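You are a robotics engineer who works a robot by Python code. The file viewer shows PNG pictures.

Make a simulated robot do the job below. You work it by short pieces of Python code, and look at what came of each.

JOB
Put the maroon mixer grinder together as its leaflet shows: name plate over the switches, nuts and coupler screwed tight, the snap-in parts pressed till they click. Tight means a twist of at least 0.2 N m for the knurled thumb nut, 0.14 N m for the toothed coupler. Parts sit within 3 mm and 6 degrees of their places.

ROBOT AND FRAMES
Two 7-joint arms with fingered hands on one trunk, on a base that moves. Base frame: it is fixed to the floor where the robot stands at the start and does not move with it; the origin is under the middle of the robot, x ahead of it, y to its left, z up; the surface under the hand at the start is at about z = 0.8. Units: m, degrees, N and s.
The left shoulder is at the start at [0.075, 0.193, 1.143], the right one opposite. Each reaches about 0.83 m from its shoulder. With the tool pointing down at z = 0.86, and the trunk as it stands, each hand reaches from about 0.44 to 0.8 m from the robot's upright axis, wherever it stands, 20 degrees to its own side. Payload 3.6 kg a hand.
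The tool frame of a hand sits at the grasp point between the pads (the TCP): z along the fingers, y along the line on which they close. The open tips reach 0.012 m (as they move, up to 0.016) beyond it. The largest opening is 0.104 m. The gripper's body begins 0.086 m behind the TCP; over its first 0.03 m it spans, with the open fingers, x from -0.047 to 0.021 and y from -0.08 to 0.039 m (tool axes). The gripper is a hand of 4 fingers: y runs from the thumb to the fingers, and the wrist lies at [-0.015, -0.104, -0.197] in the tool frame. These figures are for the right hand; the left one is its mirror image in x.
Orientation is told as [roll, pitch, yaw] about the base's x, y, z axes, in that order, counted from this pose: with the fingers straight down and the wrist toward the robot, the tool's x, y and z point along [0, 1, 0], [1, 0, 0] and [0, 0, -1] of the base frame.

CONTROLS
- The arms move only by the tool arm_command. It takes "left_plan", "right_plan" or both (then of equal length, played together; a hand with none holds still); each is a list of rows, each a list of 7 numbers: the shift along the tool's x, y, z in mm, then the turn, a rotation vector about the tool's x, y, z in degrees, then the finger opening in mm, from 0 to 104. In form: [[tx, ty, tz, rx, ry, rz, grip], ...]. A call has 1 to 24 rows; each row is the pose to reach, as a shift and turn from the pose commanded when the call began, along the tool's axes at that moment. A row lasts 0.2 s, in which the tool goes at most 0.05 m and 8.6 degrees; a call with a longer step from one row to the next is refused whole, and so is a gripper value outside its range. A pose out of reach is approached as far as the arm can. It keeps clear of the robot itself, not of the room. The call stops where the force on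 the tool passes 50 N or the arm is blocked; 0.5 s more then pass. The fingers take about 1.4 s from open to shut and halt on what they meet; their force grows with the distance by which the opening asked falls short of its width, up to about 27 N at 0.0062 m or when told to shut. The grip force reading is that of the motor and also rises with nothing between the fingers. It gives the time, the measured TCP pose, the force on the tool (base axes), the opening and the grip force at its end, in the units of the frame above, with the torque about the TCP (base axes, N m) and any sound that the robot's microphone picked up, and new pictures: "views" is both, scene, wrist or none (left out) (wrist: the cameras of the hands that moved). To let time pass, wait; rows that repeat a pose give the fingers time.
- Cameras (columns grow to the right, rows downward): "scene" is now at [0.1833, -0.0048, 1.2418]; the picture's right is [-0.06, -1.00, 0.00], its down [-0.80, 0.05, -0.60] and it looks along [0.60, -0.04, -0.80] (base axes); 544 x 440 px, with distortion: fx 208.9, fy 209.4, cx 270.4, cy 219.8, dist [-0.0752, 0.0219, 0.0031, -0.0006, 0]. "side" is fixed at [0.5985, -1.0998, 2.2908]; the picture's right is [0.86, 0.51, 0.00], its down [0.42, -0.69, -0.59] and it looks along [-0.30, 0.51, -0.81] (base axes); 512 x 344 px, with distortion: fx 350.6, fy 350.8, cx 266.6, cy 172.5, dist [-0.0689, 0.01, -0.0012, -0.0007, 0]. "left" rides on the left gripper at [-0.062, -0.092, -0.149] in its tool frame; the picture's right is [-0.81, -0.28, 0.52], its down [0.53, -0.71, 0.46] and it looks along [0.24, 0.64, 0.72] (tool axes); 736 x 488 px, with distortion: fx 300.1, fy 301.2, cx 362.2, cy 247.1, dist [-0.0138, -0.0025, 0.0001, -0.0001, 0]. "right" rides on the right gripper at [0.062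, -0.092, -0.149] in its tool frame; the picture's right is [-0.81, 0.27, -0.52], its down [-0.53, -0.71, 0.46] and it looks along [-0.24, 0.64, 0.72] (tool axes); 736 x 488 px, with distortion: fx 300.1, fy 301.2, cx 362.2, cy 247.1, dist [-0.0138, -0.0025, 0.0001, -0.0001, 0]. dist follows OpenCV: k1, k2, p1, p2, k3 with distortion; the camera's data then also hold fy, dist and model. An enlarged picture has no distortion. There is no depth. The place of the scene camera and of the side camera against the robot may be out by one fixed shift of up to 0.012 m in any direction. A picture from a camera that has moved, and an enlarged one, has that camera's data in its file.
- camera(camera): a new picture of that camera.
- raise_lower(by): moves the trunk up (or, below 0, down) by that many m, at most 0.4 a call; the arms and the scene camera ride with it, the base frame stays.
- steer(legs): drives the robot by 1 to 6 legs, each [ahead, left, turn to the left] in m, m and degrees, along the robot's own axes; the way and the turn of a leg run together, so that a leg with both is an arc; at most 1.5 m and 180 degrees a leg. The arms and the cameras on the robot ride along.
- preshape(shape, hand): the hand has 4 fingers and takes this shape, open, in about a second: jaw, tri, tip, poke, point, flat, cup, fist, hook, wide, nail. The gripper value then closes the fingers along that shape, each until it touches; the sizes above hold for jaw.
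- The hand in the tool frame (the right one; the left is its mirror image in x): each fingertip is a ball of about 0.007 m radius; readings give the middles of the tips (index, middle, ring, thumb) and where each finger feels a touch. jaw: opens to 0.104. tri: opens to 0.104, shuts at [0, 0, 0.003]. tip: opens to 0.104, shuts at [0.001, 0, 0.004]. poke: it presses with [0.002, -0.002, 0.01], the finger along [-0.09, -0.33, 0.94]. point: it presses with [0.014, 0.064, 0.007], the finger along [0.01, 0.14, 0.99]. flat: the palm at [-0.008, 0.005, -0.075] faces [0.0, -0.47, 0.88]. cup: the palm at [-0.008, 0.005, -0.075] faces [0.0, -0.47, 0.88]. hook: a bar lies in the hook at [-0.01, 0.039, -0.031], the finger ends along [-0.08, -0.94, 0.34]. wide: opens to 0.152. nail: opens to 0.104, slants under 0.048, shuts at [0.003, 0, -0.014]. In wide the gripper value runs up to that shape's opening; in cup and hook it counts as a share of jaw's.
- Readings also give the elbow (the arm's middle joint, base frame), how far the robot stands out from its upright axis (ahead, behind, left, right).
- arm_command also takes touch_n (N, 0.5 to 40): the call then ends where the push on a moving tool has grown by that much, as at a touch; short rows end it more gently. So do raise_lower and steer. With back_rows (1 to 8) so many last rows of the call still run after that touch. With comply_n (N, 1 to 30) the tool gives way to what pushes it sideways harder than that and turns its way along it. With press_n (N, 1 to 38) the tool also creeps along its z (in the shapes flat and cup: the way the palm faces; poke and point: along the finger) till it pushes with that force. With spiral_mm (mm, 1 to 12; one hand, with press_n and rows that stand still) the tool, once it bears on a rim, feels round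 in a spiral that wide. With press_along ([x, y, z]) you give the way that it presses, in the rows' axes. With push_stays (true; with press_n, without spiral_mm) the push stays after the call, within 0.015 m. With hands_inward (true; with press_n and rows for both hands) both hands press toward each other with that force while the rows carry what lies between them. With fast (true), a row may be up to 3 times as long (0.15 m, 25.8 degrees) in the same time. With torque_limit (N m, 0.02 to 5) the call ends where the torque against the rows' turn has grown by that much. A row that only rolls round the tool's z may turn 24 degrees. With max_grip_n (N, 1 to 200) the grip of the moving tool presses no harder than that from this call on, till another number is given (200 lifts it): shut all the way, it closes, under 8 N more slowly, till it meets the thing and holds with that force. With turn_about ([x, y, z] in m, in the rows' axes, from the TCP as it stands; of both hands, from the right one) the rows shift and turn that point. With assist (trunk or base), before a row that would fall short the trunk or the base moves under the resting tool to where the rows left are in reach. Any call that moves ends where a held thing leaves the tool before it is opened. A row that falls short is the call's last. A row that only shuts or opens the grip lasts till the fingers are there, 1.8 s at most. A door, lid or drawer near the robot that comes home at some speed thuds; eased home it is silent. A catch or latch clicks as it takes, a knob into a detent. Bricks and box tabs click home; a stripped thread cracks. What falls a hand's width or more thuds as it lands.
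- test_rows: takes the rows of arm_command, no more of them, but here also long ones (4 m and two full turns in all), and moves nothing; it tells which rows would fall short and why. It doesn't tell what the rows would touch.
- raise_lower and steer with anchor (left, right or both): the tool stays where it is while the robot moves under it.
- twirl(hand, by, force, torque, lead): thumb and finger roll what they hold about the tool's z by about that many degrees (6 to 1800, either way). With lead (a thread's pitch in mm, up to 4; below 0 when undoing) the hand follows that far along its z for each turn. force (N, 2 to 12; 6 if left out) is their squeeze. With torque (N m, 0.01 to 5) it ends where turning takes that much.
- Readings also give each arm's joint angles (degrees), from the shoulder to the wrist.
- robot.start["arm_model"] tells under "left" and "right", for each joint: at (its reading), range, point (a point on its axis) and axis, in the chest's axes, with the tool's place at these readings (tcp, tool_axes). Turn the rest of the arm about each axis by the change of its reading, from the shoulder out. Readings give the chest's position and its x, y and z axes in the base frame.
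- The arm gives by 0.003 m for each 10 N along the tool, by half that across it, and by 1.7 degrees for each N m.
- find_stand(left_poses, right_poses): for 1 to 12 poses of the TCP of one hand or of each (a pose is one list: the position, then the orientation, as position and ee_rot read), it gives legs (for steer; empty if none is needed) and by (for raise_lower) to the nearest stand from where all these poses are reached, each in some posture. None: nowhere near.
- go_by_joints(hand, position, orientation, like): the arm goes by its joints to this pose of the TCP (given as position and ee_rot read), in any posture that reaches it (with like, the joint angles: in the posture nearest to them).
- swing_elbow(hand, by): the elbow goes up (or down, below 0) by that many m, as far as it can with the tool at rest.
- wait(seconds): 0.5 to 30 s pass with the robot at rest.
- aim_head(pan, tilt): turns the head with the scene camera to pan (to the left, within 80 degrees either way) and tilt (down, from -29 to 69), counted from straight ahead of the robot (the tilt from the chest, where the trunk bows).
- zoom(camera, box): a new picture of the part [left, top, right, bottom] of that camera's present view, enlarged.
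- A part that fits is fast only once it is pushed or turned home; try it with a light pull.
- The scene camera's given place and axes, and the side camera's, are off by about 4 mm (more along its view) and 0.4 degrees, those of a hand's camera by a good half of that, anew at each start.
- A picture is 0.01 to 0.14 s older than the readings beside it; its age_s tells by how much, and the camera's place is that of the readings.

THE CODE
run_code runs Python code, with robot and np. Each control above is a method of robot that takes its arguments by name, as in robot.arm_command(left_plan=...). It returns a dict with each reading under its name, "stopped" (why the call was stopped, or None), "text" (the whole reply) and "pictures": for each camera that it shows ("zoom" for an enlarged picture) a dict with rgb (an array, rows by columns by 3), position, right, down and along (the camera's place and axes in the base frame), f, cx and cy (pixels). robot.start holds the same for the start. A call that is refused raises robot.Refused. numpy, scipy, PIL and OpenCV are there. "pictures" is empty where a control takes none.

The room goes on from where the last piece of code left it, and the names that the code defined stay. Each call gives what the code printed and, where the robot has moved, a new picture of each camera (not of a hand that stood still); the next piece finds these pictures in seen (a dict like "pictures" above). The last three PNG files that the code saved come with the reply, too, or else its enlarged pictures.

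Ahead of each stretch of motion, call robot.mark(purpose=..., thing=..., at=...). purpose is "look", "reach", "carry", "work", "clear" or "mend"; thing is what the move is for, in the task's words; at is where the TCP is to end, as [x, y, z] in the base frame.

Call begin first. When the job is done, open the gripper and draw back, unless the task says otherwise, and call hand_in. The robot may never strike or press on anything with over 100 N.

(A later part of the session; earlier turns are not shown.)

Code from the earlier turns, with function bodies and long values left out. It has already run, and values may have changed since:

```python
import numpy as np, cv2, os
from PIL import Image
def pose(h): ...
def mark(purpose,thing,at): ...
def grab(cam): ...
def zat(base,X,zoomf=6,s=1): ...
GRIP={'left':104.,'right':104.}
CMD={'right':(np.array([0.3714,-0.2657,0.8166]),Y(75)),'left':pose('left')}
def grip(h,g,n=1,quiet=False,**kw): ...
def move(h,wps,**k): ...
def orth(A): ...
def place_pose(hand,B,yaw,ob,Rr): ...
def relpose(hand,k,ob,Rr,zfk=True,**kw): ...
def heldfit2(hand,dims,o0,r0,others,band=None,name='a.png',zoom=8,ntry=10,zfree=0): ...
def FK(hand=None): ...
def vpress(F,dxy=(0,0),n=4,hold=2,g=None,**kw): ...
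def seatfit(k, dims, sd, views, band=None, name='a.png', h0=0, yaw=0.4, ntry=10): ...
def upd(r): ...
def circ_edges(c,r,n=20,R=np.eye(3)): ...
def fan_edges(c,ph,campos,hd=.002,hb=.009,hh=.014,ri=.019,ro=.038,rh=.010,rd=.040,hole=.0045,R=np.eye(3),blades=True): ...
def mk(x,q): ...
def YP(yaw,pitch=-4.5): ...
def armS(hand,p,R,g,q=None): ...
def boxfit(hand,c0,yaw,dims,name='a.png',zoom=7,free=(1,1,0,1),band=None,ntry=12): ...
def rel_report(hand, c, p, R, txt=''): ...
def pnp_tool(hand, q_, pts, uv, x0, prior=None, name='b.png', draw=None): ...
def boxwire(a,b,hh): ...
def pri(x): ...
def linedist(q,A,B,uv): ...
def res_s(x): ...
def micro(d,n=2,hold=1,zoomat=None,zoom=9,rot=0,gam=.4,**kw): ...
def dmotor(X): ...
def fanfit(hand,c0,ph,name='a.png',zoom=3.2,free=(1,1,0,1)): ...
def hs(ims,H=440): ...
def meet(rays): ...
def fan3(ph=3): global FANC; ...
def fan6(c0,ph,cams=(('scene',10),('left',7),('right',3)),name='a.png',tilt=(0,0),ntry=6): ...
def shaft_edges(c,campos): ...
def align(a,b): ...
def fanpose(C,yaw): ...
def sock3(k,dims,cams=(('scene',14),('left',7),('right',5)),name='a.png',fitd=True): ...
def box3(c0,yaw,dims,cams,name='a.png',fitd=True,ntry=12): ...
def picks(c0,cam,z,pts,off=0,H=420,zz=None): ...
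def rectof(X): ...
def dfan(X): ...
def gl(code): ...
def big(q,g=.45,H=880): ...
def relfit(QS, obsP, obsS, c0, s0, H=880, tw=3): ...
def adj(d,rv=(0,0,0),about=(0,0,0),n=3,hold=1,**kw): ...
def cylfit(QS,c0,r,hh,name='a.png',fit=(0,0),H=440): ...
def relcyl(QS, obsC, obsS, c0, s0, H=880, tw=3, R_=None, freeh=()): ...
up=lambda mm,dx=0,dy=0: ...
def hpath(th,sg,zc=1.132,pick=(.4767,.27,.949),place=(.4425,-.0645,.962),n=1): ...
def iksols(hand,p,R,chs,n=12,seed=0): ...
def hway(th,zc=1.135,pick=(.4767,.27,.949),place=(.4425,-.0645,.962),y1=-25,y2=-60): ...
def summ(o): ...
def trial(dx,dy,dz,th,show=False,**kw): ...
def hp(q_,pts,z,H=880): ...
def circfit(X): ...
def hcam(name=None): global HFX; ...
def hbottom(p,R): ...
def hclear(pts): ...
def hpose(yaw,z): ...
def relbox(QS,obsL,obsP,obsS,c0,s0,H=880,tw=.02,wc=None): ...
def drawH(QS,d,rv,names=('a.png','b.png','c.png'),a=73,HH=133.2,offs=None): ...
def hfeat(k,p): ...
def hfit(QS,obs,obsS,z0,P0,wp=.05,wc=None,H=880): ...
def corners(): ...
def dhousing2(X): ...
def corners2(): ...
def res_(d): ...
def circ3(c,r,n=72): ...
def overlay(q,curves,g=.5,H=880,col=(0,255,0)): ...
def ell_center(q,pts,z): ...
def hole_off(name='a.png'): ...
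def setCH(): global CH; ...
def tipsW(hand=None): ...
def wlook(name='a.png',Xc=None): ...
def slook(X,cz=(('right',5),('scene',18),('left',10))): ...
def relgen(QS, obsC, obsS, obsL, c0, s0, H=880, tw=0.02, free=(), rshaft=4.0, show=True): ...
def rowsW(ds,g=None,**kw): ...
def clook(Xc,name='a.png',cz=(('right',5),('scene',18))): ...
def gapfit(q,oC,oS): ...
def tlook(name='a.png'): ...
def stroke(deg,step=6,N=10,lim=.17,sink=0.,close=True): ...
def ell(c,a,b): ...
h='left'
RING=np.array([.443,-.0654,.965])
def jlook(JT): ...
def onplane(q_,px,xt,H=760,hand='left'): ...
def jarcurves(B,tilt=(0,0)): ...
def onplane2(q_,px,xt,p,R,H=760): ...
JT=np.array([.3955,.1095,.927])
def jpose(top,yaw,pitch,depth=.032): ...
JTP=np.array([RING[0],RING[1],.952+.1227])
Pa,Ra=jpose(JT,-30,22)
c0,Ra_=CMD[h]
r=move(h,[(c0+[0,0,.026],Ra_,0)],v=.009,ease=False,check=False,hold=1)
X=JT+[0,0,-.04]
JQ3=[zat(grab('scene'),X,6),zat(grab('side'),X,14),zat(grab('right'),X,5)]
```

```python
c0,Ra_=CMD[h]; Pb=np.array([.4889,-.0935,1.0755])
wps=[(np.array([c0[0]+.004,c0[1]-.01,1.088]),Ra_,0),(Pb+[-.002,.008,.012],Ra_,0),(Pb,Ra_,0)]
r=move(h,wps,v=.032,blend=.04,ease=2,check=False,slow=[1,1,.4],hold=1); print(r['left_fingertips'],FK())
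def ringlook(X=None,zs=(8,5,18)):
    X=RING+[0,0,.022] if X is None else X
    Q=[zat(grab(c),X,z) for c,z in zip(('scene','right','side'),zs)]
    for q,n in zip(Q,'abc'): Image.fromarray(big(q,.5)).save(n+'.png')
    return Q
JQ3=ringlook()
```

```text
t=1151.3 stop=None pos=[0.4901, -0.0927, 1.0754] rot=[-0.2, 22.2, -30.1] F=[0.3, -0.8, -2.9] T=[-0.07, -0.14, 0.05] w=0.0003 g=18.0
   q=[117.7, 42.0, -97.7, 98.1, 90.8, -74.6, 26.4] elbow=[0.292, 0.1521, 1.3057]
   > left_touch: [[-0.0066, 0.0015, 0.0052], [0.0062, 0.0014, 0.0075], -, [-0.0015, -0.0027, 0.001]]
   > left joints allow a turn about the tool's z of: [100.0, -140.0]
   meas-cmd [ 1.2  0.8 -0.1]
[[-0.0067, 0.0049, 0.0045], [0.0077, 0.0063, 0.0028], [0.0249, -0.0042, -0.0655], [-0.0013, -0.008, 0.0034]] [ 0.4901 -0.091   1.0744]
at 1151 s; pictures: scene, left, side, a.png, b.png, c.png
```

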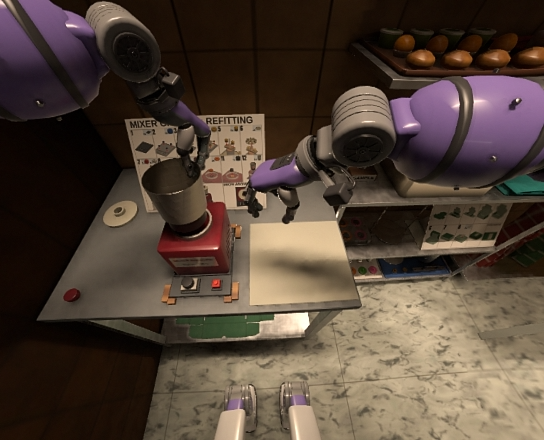

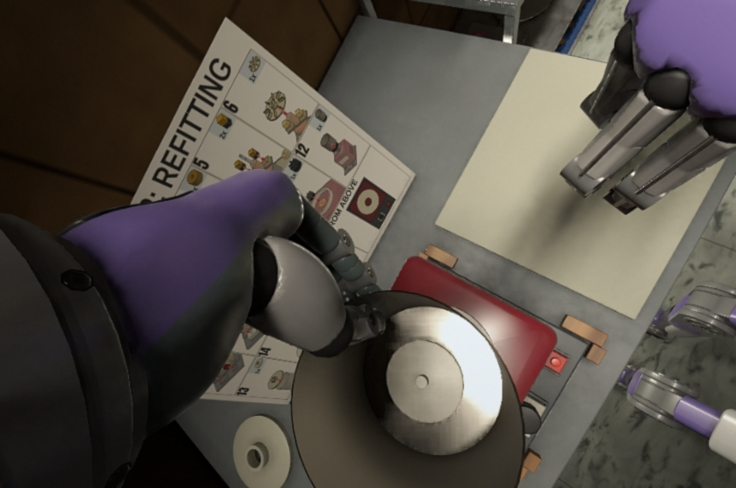

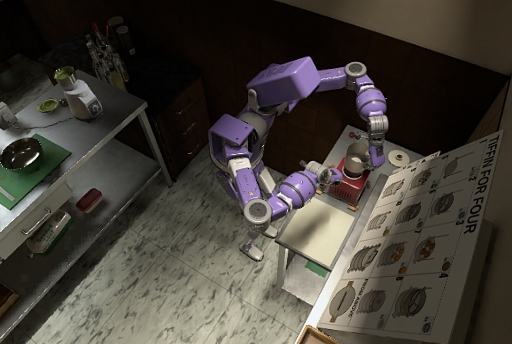

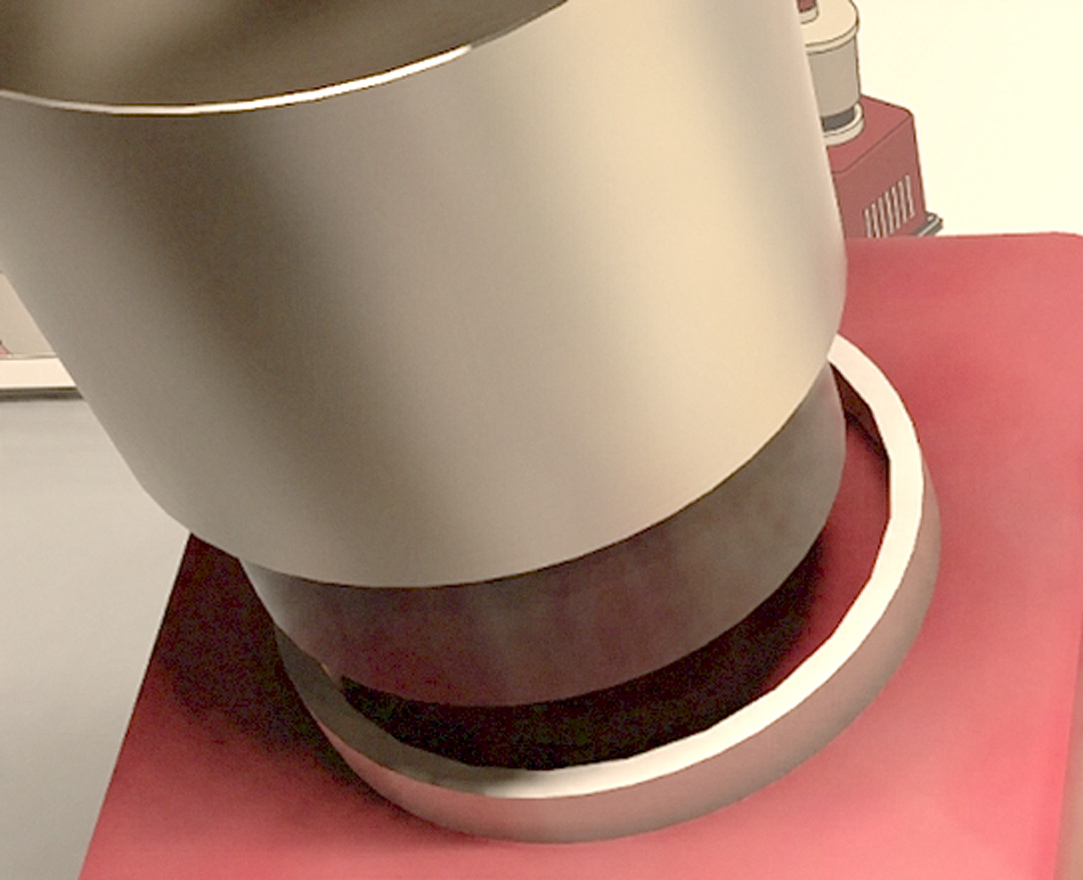

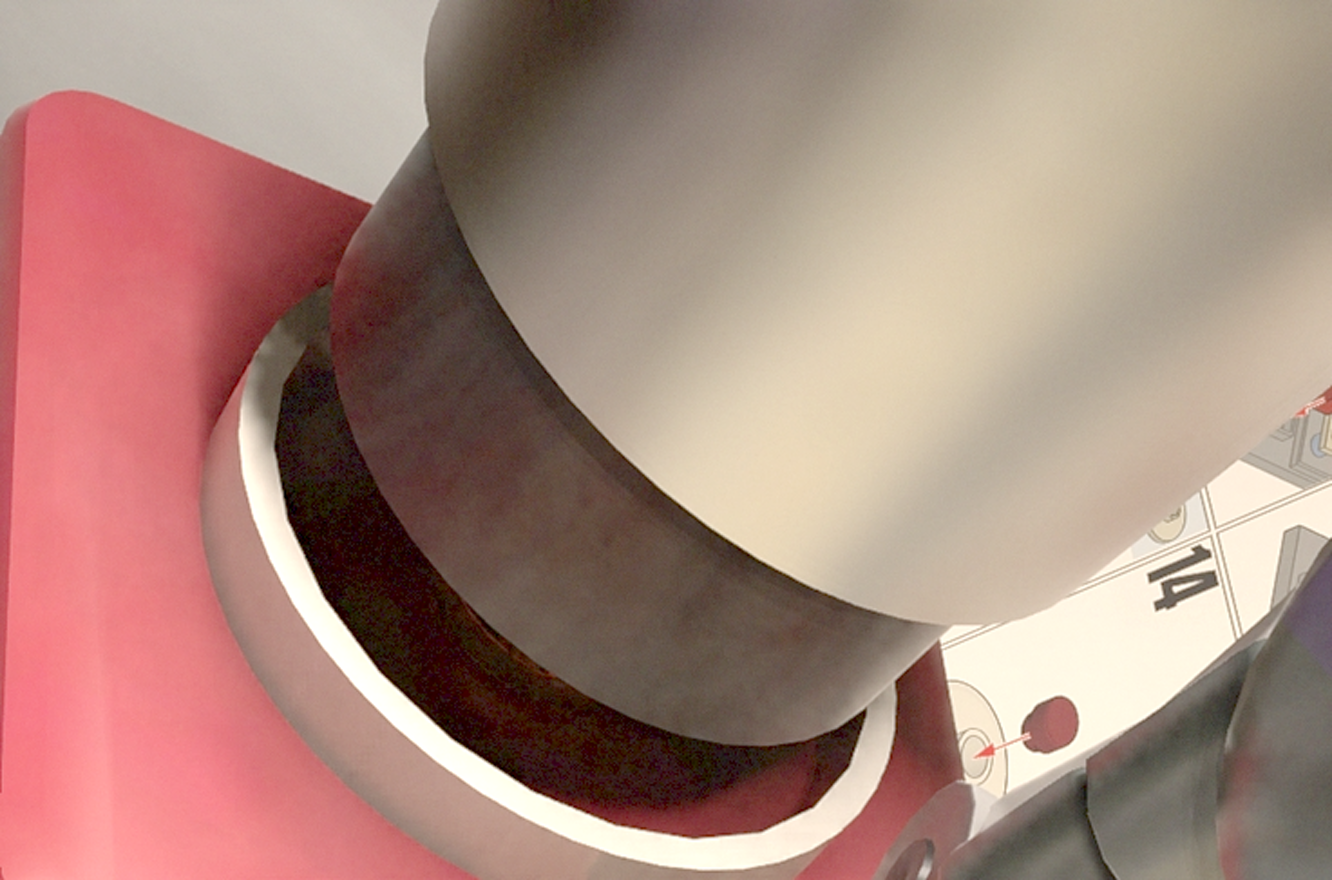

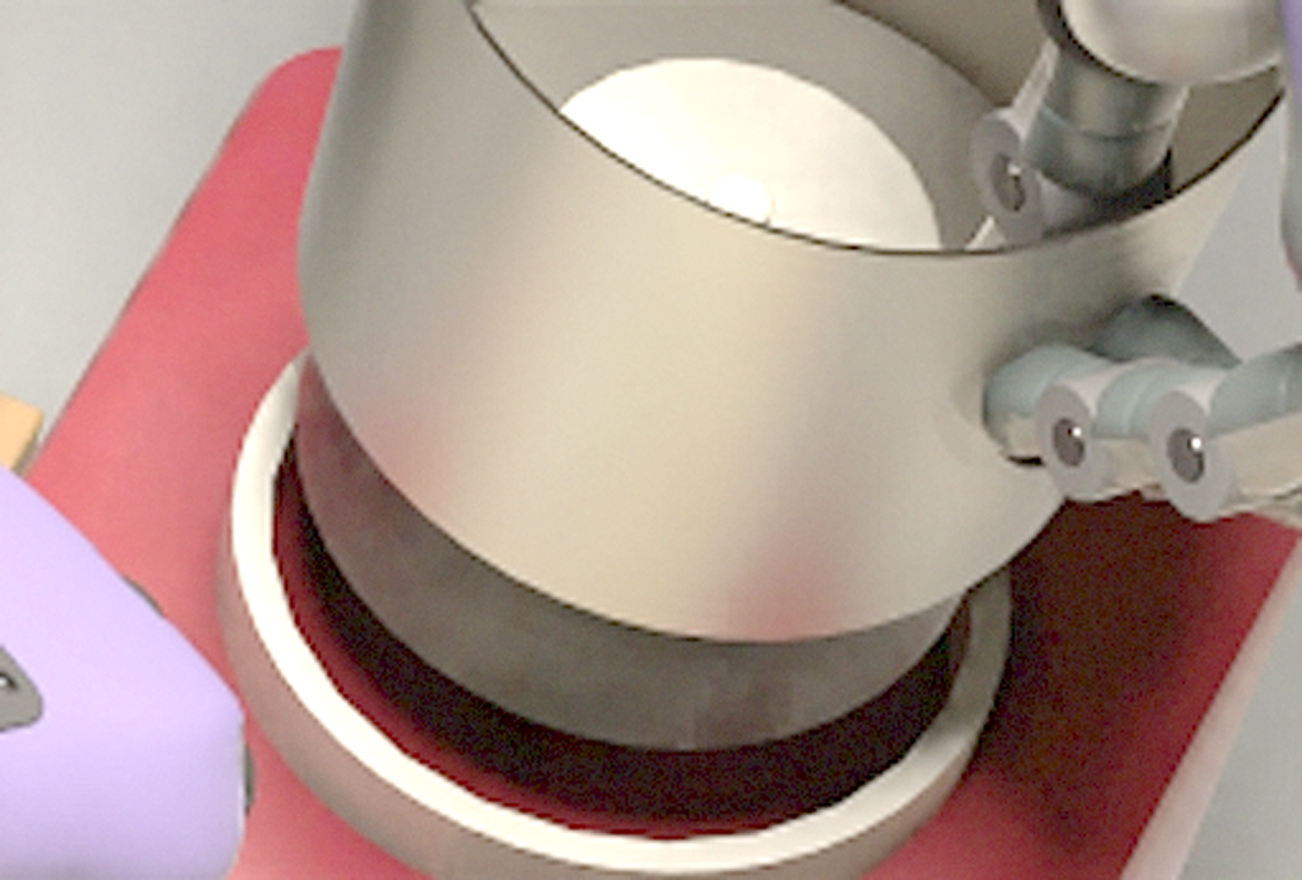

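```python
oC=[[(122.8,53.7,[(20,101),(160,114),(300,103),(440,61),(560,6)]),('hb','rb',[(160,505),(240,558),(330,582),(420,587),(530,572),(650,528),(760,450),(828,358),(846,290)]),(0,'rf',[(345,678),(420,701),(510,706),(600,690),(700,648),(780,585),(832,510),(846,450)])],
    [('hb','rb',[(425,70),(435,150),(470,250),(540,365),(640,475),(760,563),(870,610),(960,625),(1040,610)]),(0,'rf',[(330,320),(345,410),(395,510),(470,608),(560,680),(660,730),(760,746),(820,735)])],
    [(122.8,53.7,[(480,22),(560,113),(660,180),(780,231),(920,255),(1050,243),(1170,195),(1260,125)]),('hb','rb',[(300,280),(325,380),(400,490),(500,572),(620,625),(760,643),(890,620),(1000,565)]),(0,'rf',[(297,460),(325,550),(400,645),(500,710),(620,745),(720,749),(830,725),(920,665)])]]
Z0=(0,0,0)
oS=[[(Z0,'ro',[(850,345),(900,405),(922,480),(912,565),(865,645),(780,720),(660,778),(540,798),(430,785),(340,742),(280,660)]),(Z0,'ri',[(866,403),(889,460),(888,522),(870,582),(832,640),(780,688),(712,728),(630,758),(550,770),(470,765),(405,742)])],
    [(Z0,'ro',[(325,287),(270,330),(242,390),(241,460),(275,570),(350,680),(450,772),(560,835),(660,865),(750,868),(830,838),(880,780),(896,710)]),(Z0,'ri',[(283,385),(275,448),(288,520),(322,598),(378,670),(447,733),(525,785),(610,820),(690,837),(760,832),(815,808),(852,762)])],
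    [(Z0,'ro',[(270,390),(232,490),(245,600),(310,710),(420,805),(560,860),(690,872),(820,848),(930,785),(995,690),(1012,600)]),(Z0,'ri',[(272,490),(280,580),(330,680),(420,765),(540,820),(680,840),(800,820),(900,760),(955,685)])]]
e,tl=relgen(JQ3,oC,oS,None,RING+[0,0,.016],RING,free=dict(hb=35,rb=50.1,rf=43.7,ro=49.1,ri=44.4))
```

```text
part - seat (mm) [-2.03  1.57 18.18] tilt [2.1 2.4] cam off [ 1.1  0.7  0.7  0.3  0.5 -0. ] {'hb': 33.73, 'rb': 49.51, 'rf': 44.02, 'ro': 49.08, 'ri': 44.21} rms 0.26
at 1151 s; pictures: none, as the robot has not moved
```

```python
def footabout(e):
    p,R=pose(h); p=.5*p+.5*FK(); return tuple(R.T@(RING+np.array(e)/1000-p))
r=adj([-e[0],-e[1],-13],rv=(-tl[0],-tl[1],0),about=footabout(e),n=4,hold=1)
JQ3=ringlook()
```

```text
t 1152.6 stop  moved [-3.6  1.8 -9.6] fk [ 0.4865 -0.0892  1.0648] rot [-0.9, 18.9, -30.2] F [0.0, -0.1, -3.2] w 0.0003 17.9
at 1153 s; pictures: scene, left, side, a.png, b.png, c.png
```

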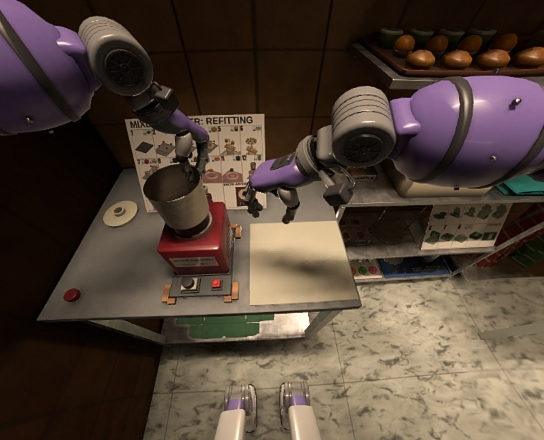

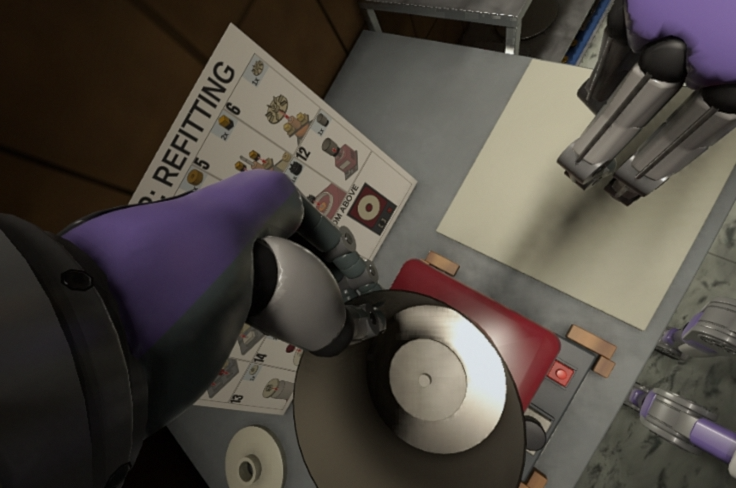

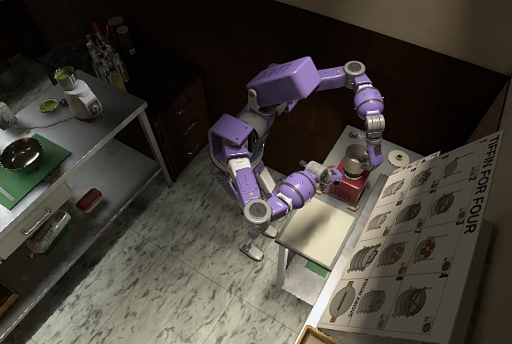

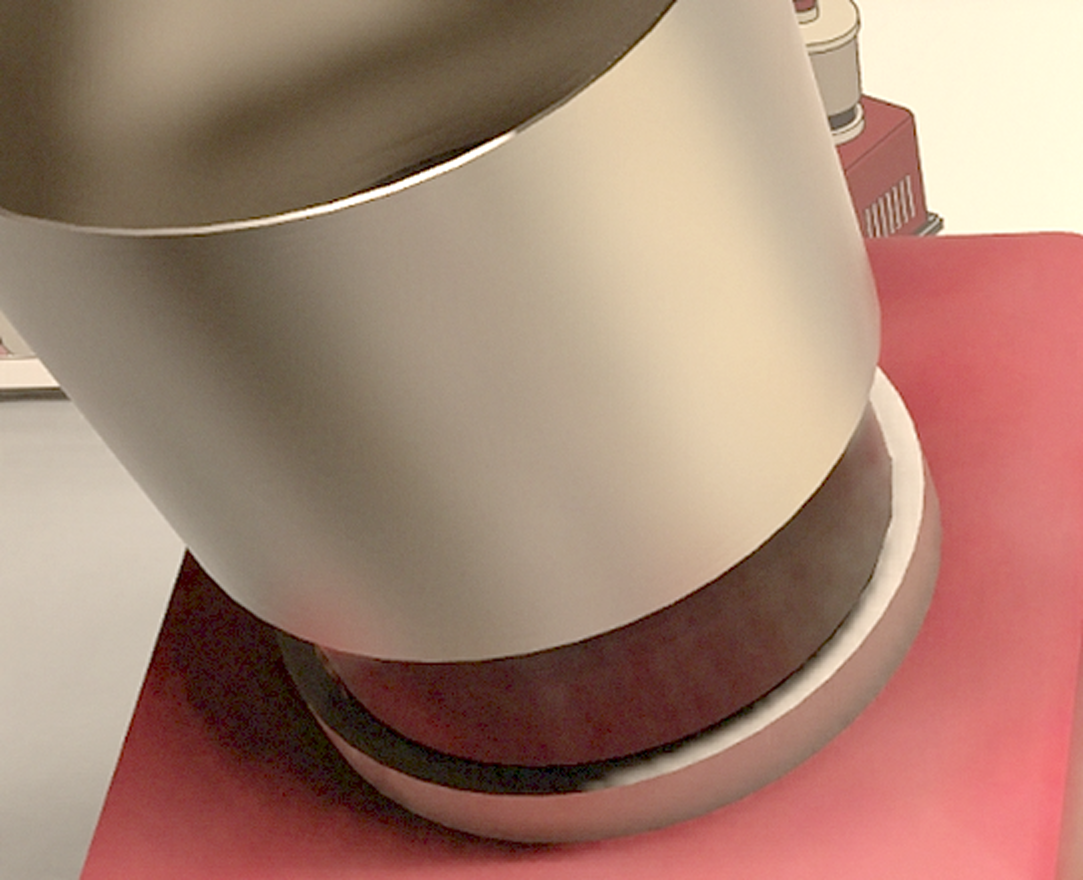

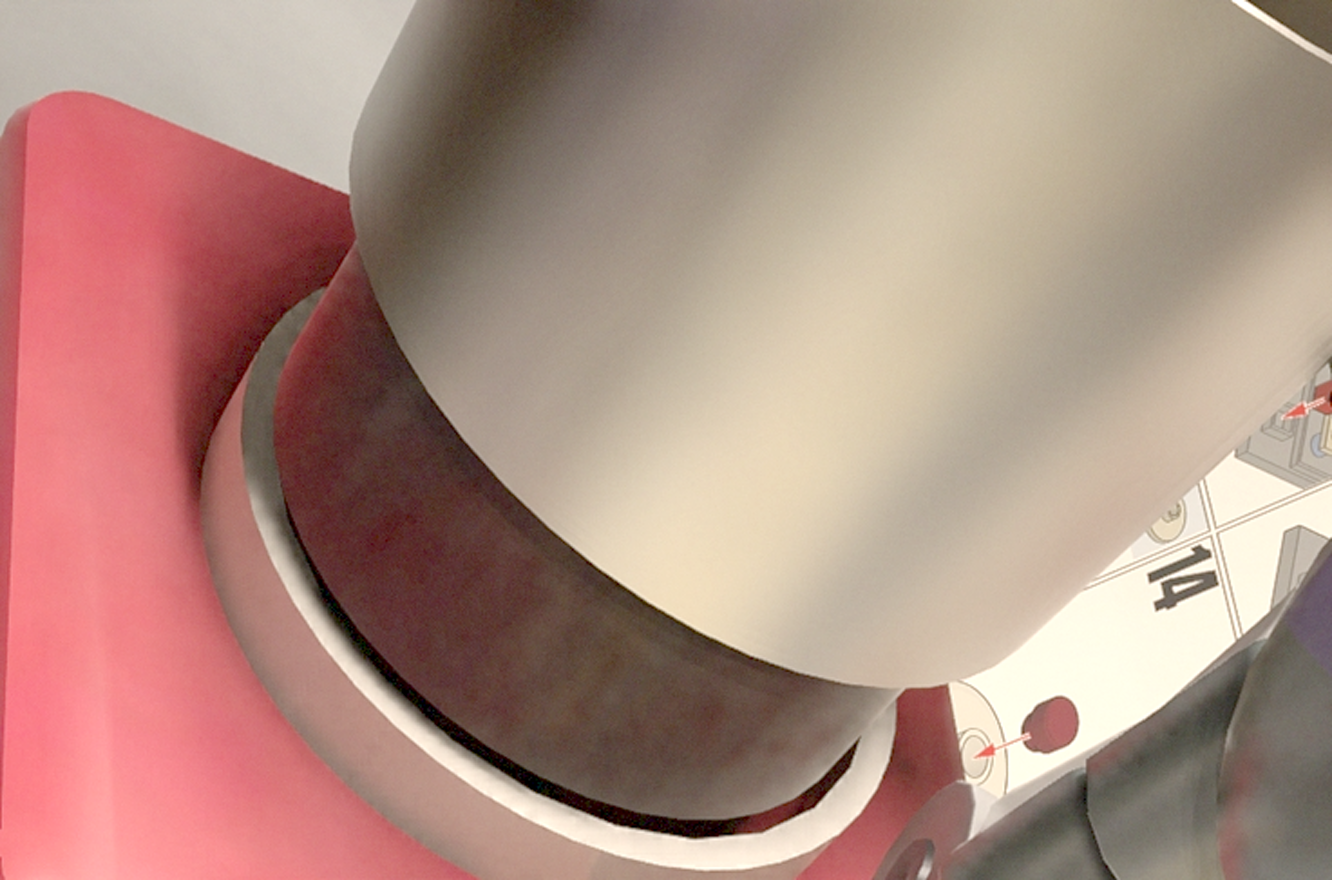

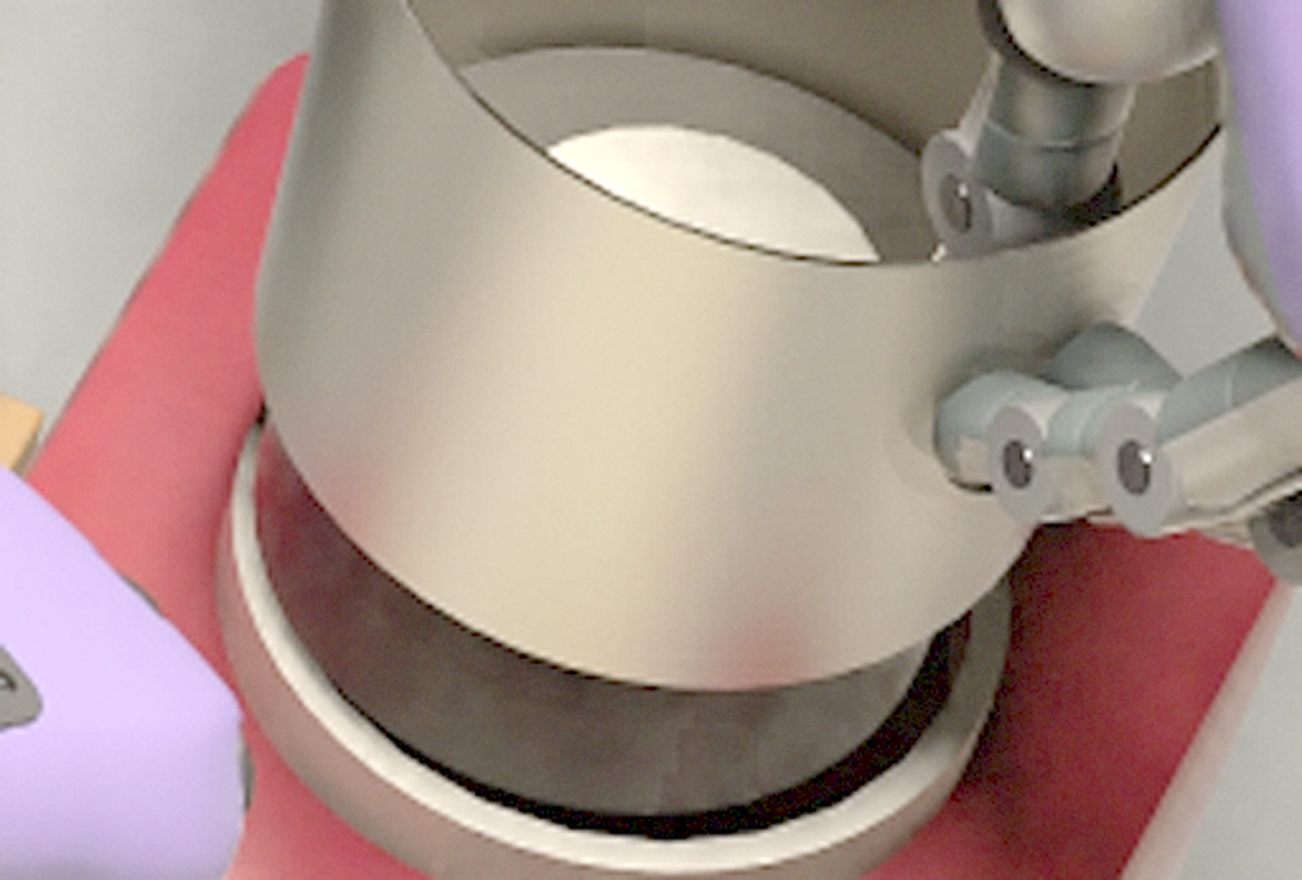

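```python
oC=[[(122.8,53.7,[(20,218),(160,237),(300,220),(440,173),(560,108),(660,16)]),('hb','rb',[(210,582),(280,630),(360,656),(440,663),(550,648),(670,603),(780,527),(855,432),(879,340)]),(0,'rf',[(370,715),(440,750),(540,766),(630,757),(720,724),(810,660),(870,578),(890,500)])],
    [(122.8,53.7,[(1240,8),(1320,60)]),('hb','rb',[(349,170),(358,245),(395,340),(460,440),(560,545),(680,625),(790,670),(890,688),(970,678)]),(0,'rf',[(275,410),(285,500),(330,595),(410,690),(500,757),(600,803),(700,821),(780,805)])],
    [(122.8,53.7,[(410,15),(480,100),(570,170),(690,228),(830,262),(980,255),(1100,222),(1200,150)]),('hb','rb',[(255,320),(275,420),(350,535),(450,615),(570,670),(720,691),(850,672),(960,615)]),(0,'rf',[(255,510),(280,610),(350,700),(450,768),(570,808),(680,816),(790,785),(880,710)])]]
oSs=[[(Z0,49.1,o_[0][2])] for o_ in oS]
e,tl=relgen(JQ3,oC,oSs,None,RING+[0,0,.005],RING,free=dict(hb=34,rb=49.6,rf=43.8))
```

```text
part - seat (mm) [-3.57 -3.31  5.23] tilt [-1.5  0.7] cam off [ 1.   0.7  0.6  0.6  0.6 -0.3] {'hb': 34.24, 'rb': 49.57, 'rf': 43.58} rms 0.4
at 1153 s; pictures: none, as the robot has not moved
```

```python
r=adj([3.7,3.5,-2.0],rv=(1.2,-.6,0),about=footabout(e),n=3,hold=1); print(r['left_fingertips'],r.get('left_touch'))
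JQ3=ringlook()
```

```text
t 1153.7 stop  moved [ 3.3 -0.4 -1.8] fk [ 0.4898 -0.0895  1.063 ] rot [0.6, 19.2, -29.9] F [0.4, -0.3, -1.8] w 0.0003 17.4
[[-0.0098, 0.0051, 0.0041], [0.0061, 0.0062, 0.0035], [0.0249, -0.0042, -0.0655], [-0.0013, -0.008, 0.0034]] [[-0.0081, 0.0013, 0.0051], [0.0034, 0.0016, 0.0083], None, [-0.0014, -0.0029, 0.0019]]
at 1154 s; pictures: scene, left, side, a.png, b.png, c.png
```

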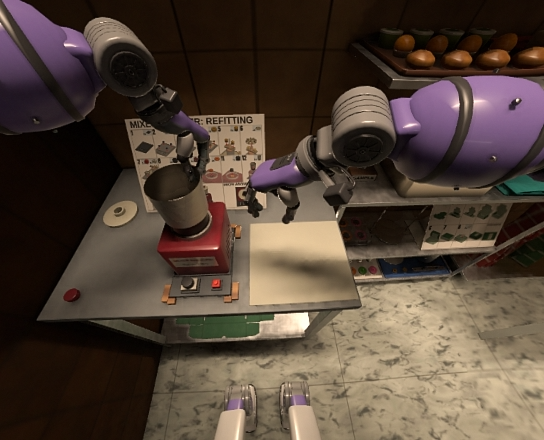

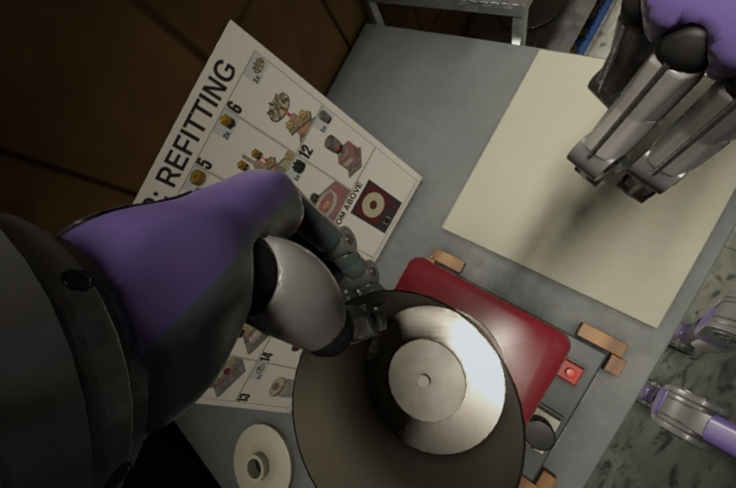

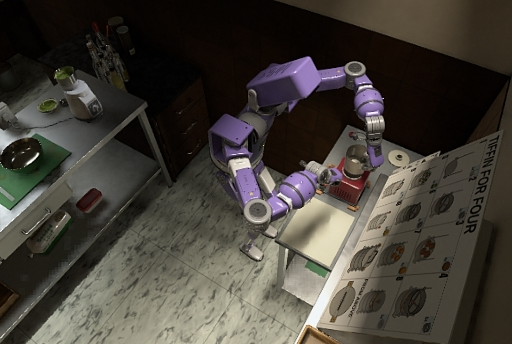

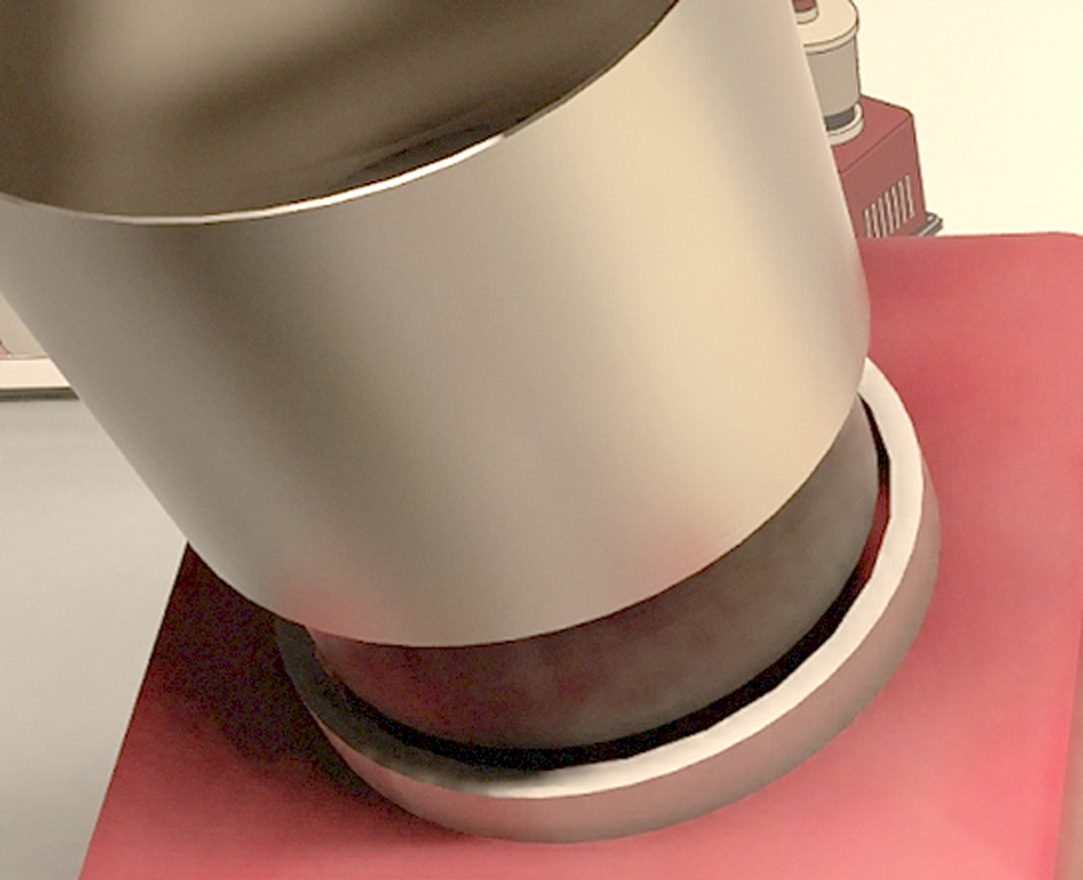

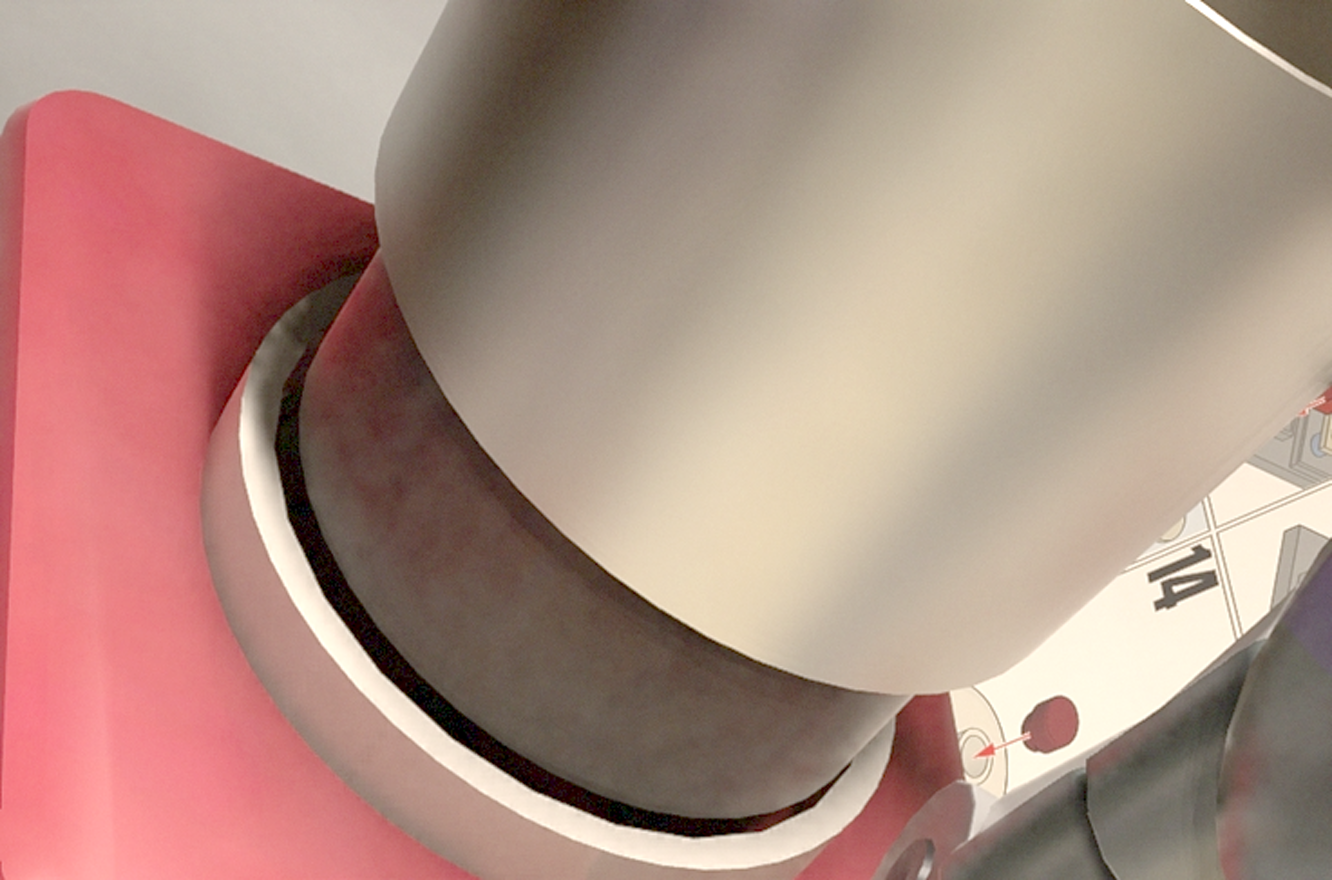

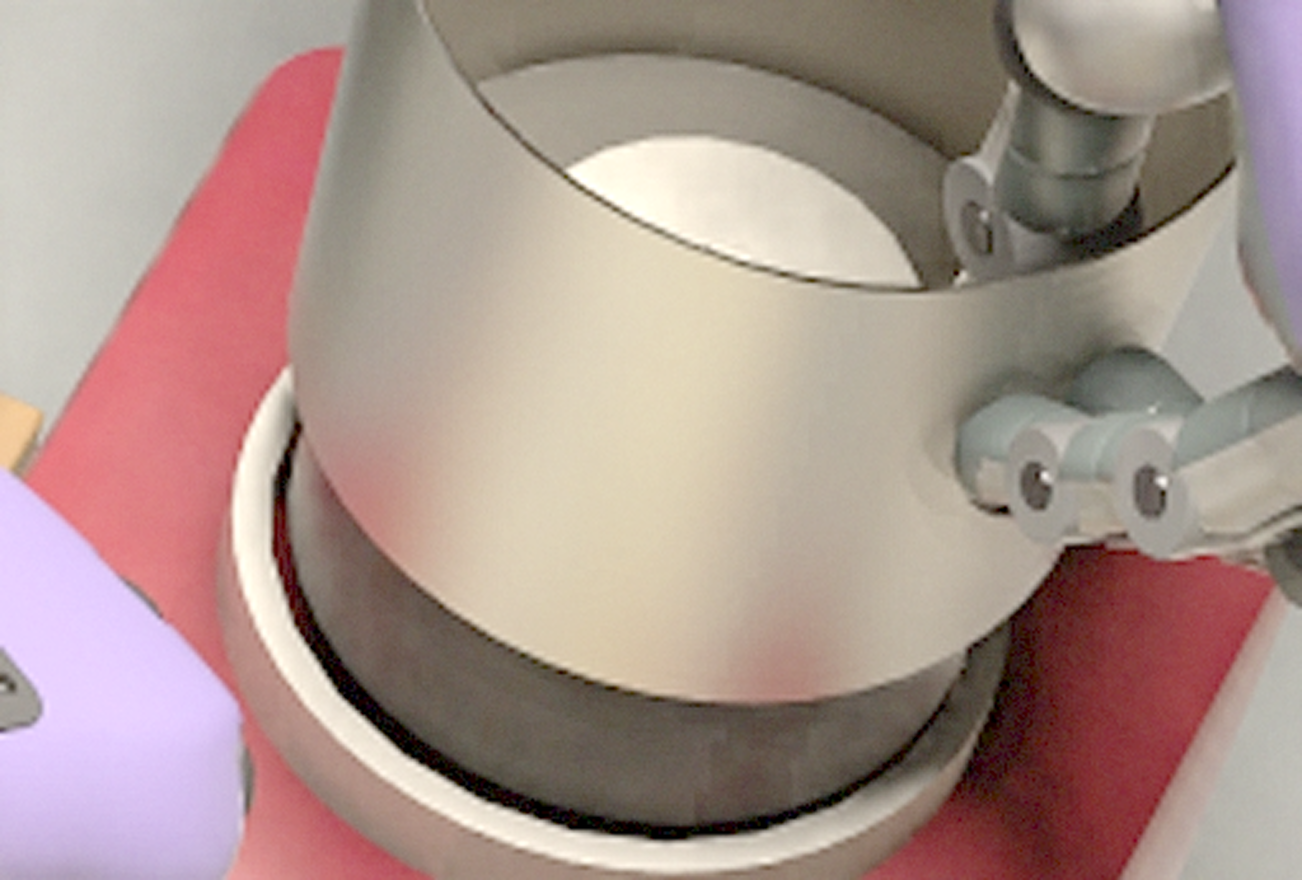

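```python
oC=[[(122.8,53.7,[(20,203),(160,223),(300,210),(440,167),(560,104),(660,18)]),('hb','rb',[(205,562),(275,612),(355,640),(435,648),(545,635),(665,590),(775,515),(848,422),(870,330)]),(0,'rf',[(360,697),(430,733),(525,749),(620,740),(710,705),(800,642),(860,560),(880,485)])],
    [(122.8,53.7,[(1200,12),(1320,90)]),('hb','rb',[(375,180),(385,260),(422,350),(485,450),(585,555),(700,635),(810,680),(905,694),(985,682)]),(0,'rf',[(299,420),(312,505),(355,598),(430,688),(520,757),(615,802),(710,820),(790,806)])],
    [(122.8,53.7,[(425,20),(490,110),(585,190),(710,252),(850,287),(1000,278),(1120,245),(1220,172)]),('hb','rb',[(288,330),(308,430),(382,545),(480,625),(600,682),(750,704),(880,685),(990,630)]),(0,'rf',[(290,530),(315,625),(385,712),(485,780),(600,818),(715,826),(825,795),(915,720)])]]
e,tl=relgen(JQ3,oC,oSs,None,RING+[0,0,.003],RING,free=dict(hb=34,rb=49.6,rf=43.7))
```

```text
part - seat (mm) [ 0.58 -0.28  3.53] tilt [-0.3  0.5] cam off [ 1.   0.8  0.7  0.5  0.5 -0.1] {'hb': 34.3, 'rb': 49.58, 'rf': 43.55} rms 0.36
at 1154 s; pictures: none, as the robot has not moved
```

```python
ZF0=FK()[2]
r=rowsW([(-.3,.3,-z) for z in (2,4,6,8.5,11,13.5,16,18.5)],touch_n=4); print(r['left_ft_torque'],'foot rel ring top',3.5+(FK()[2]-ZF0)*1000)
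JQ3=ringlook()
```

```text
t 1156.0 stop stopped in row 8 (left hand): the force on the tool changed  moved [ -0.5   1.3 -14.9] fk [ 0.4893 -0.0883  1.0481] F [0.8, 0.3, -1.6] w 0.0003 18.5 [[-0.0095, 0.0008, 0.0045], [0.0072, 0.0011, 0.0061], None, [-0.0017, -0.0035, 0.0013]]
[-0.05, -0.17, 0.01] foot rel ring top -11.384546378809427
at 1156 s; pictures: scene, left, side, a.png, b.png, c.png
```

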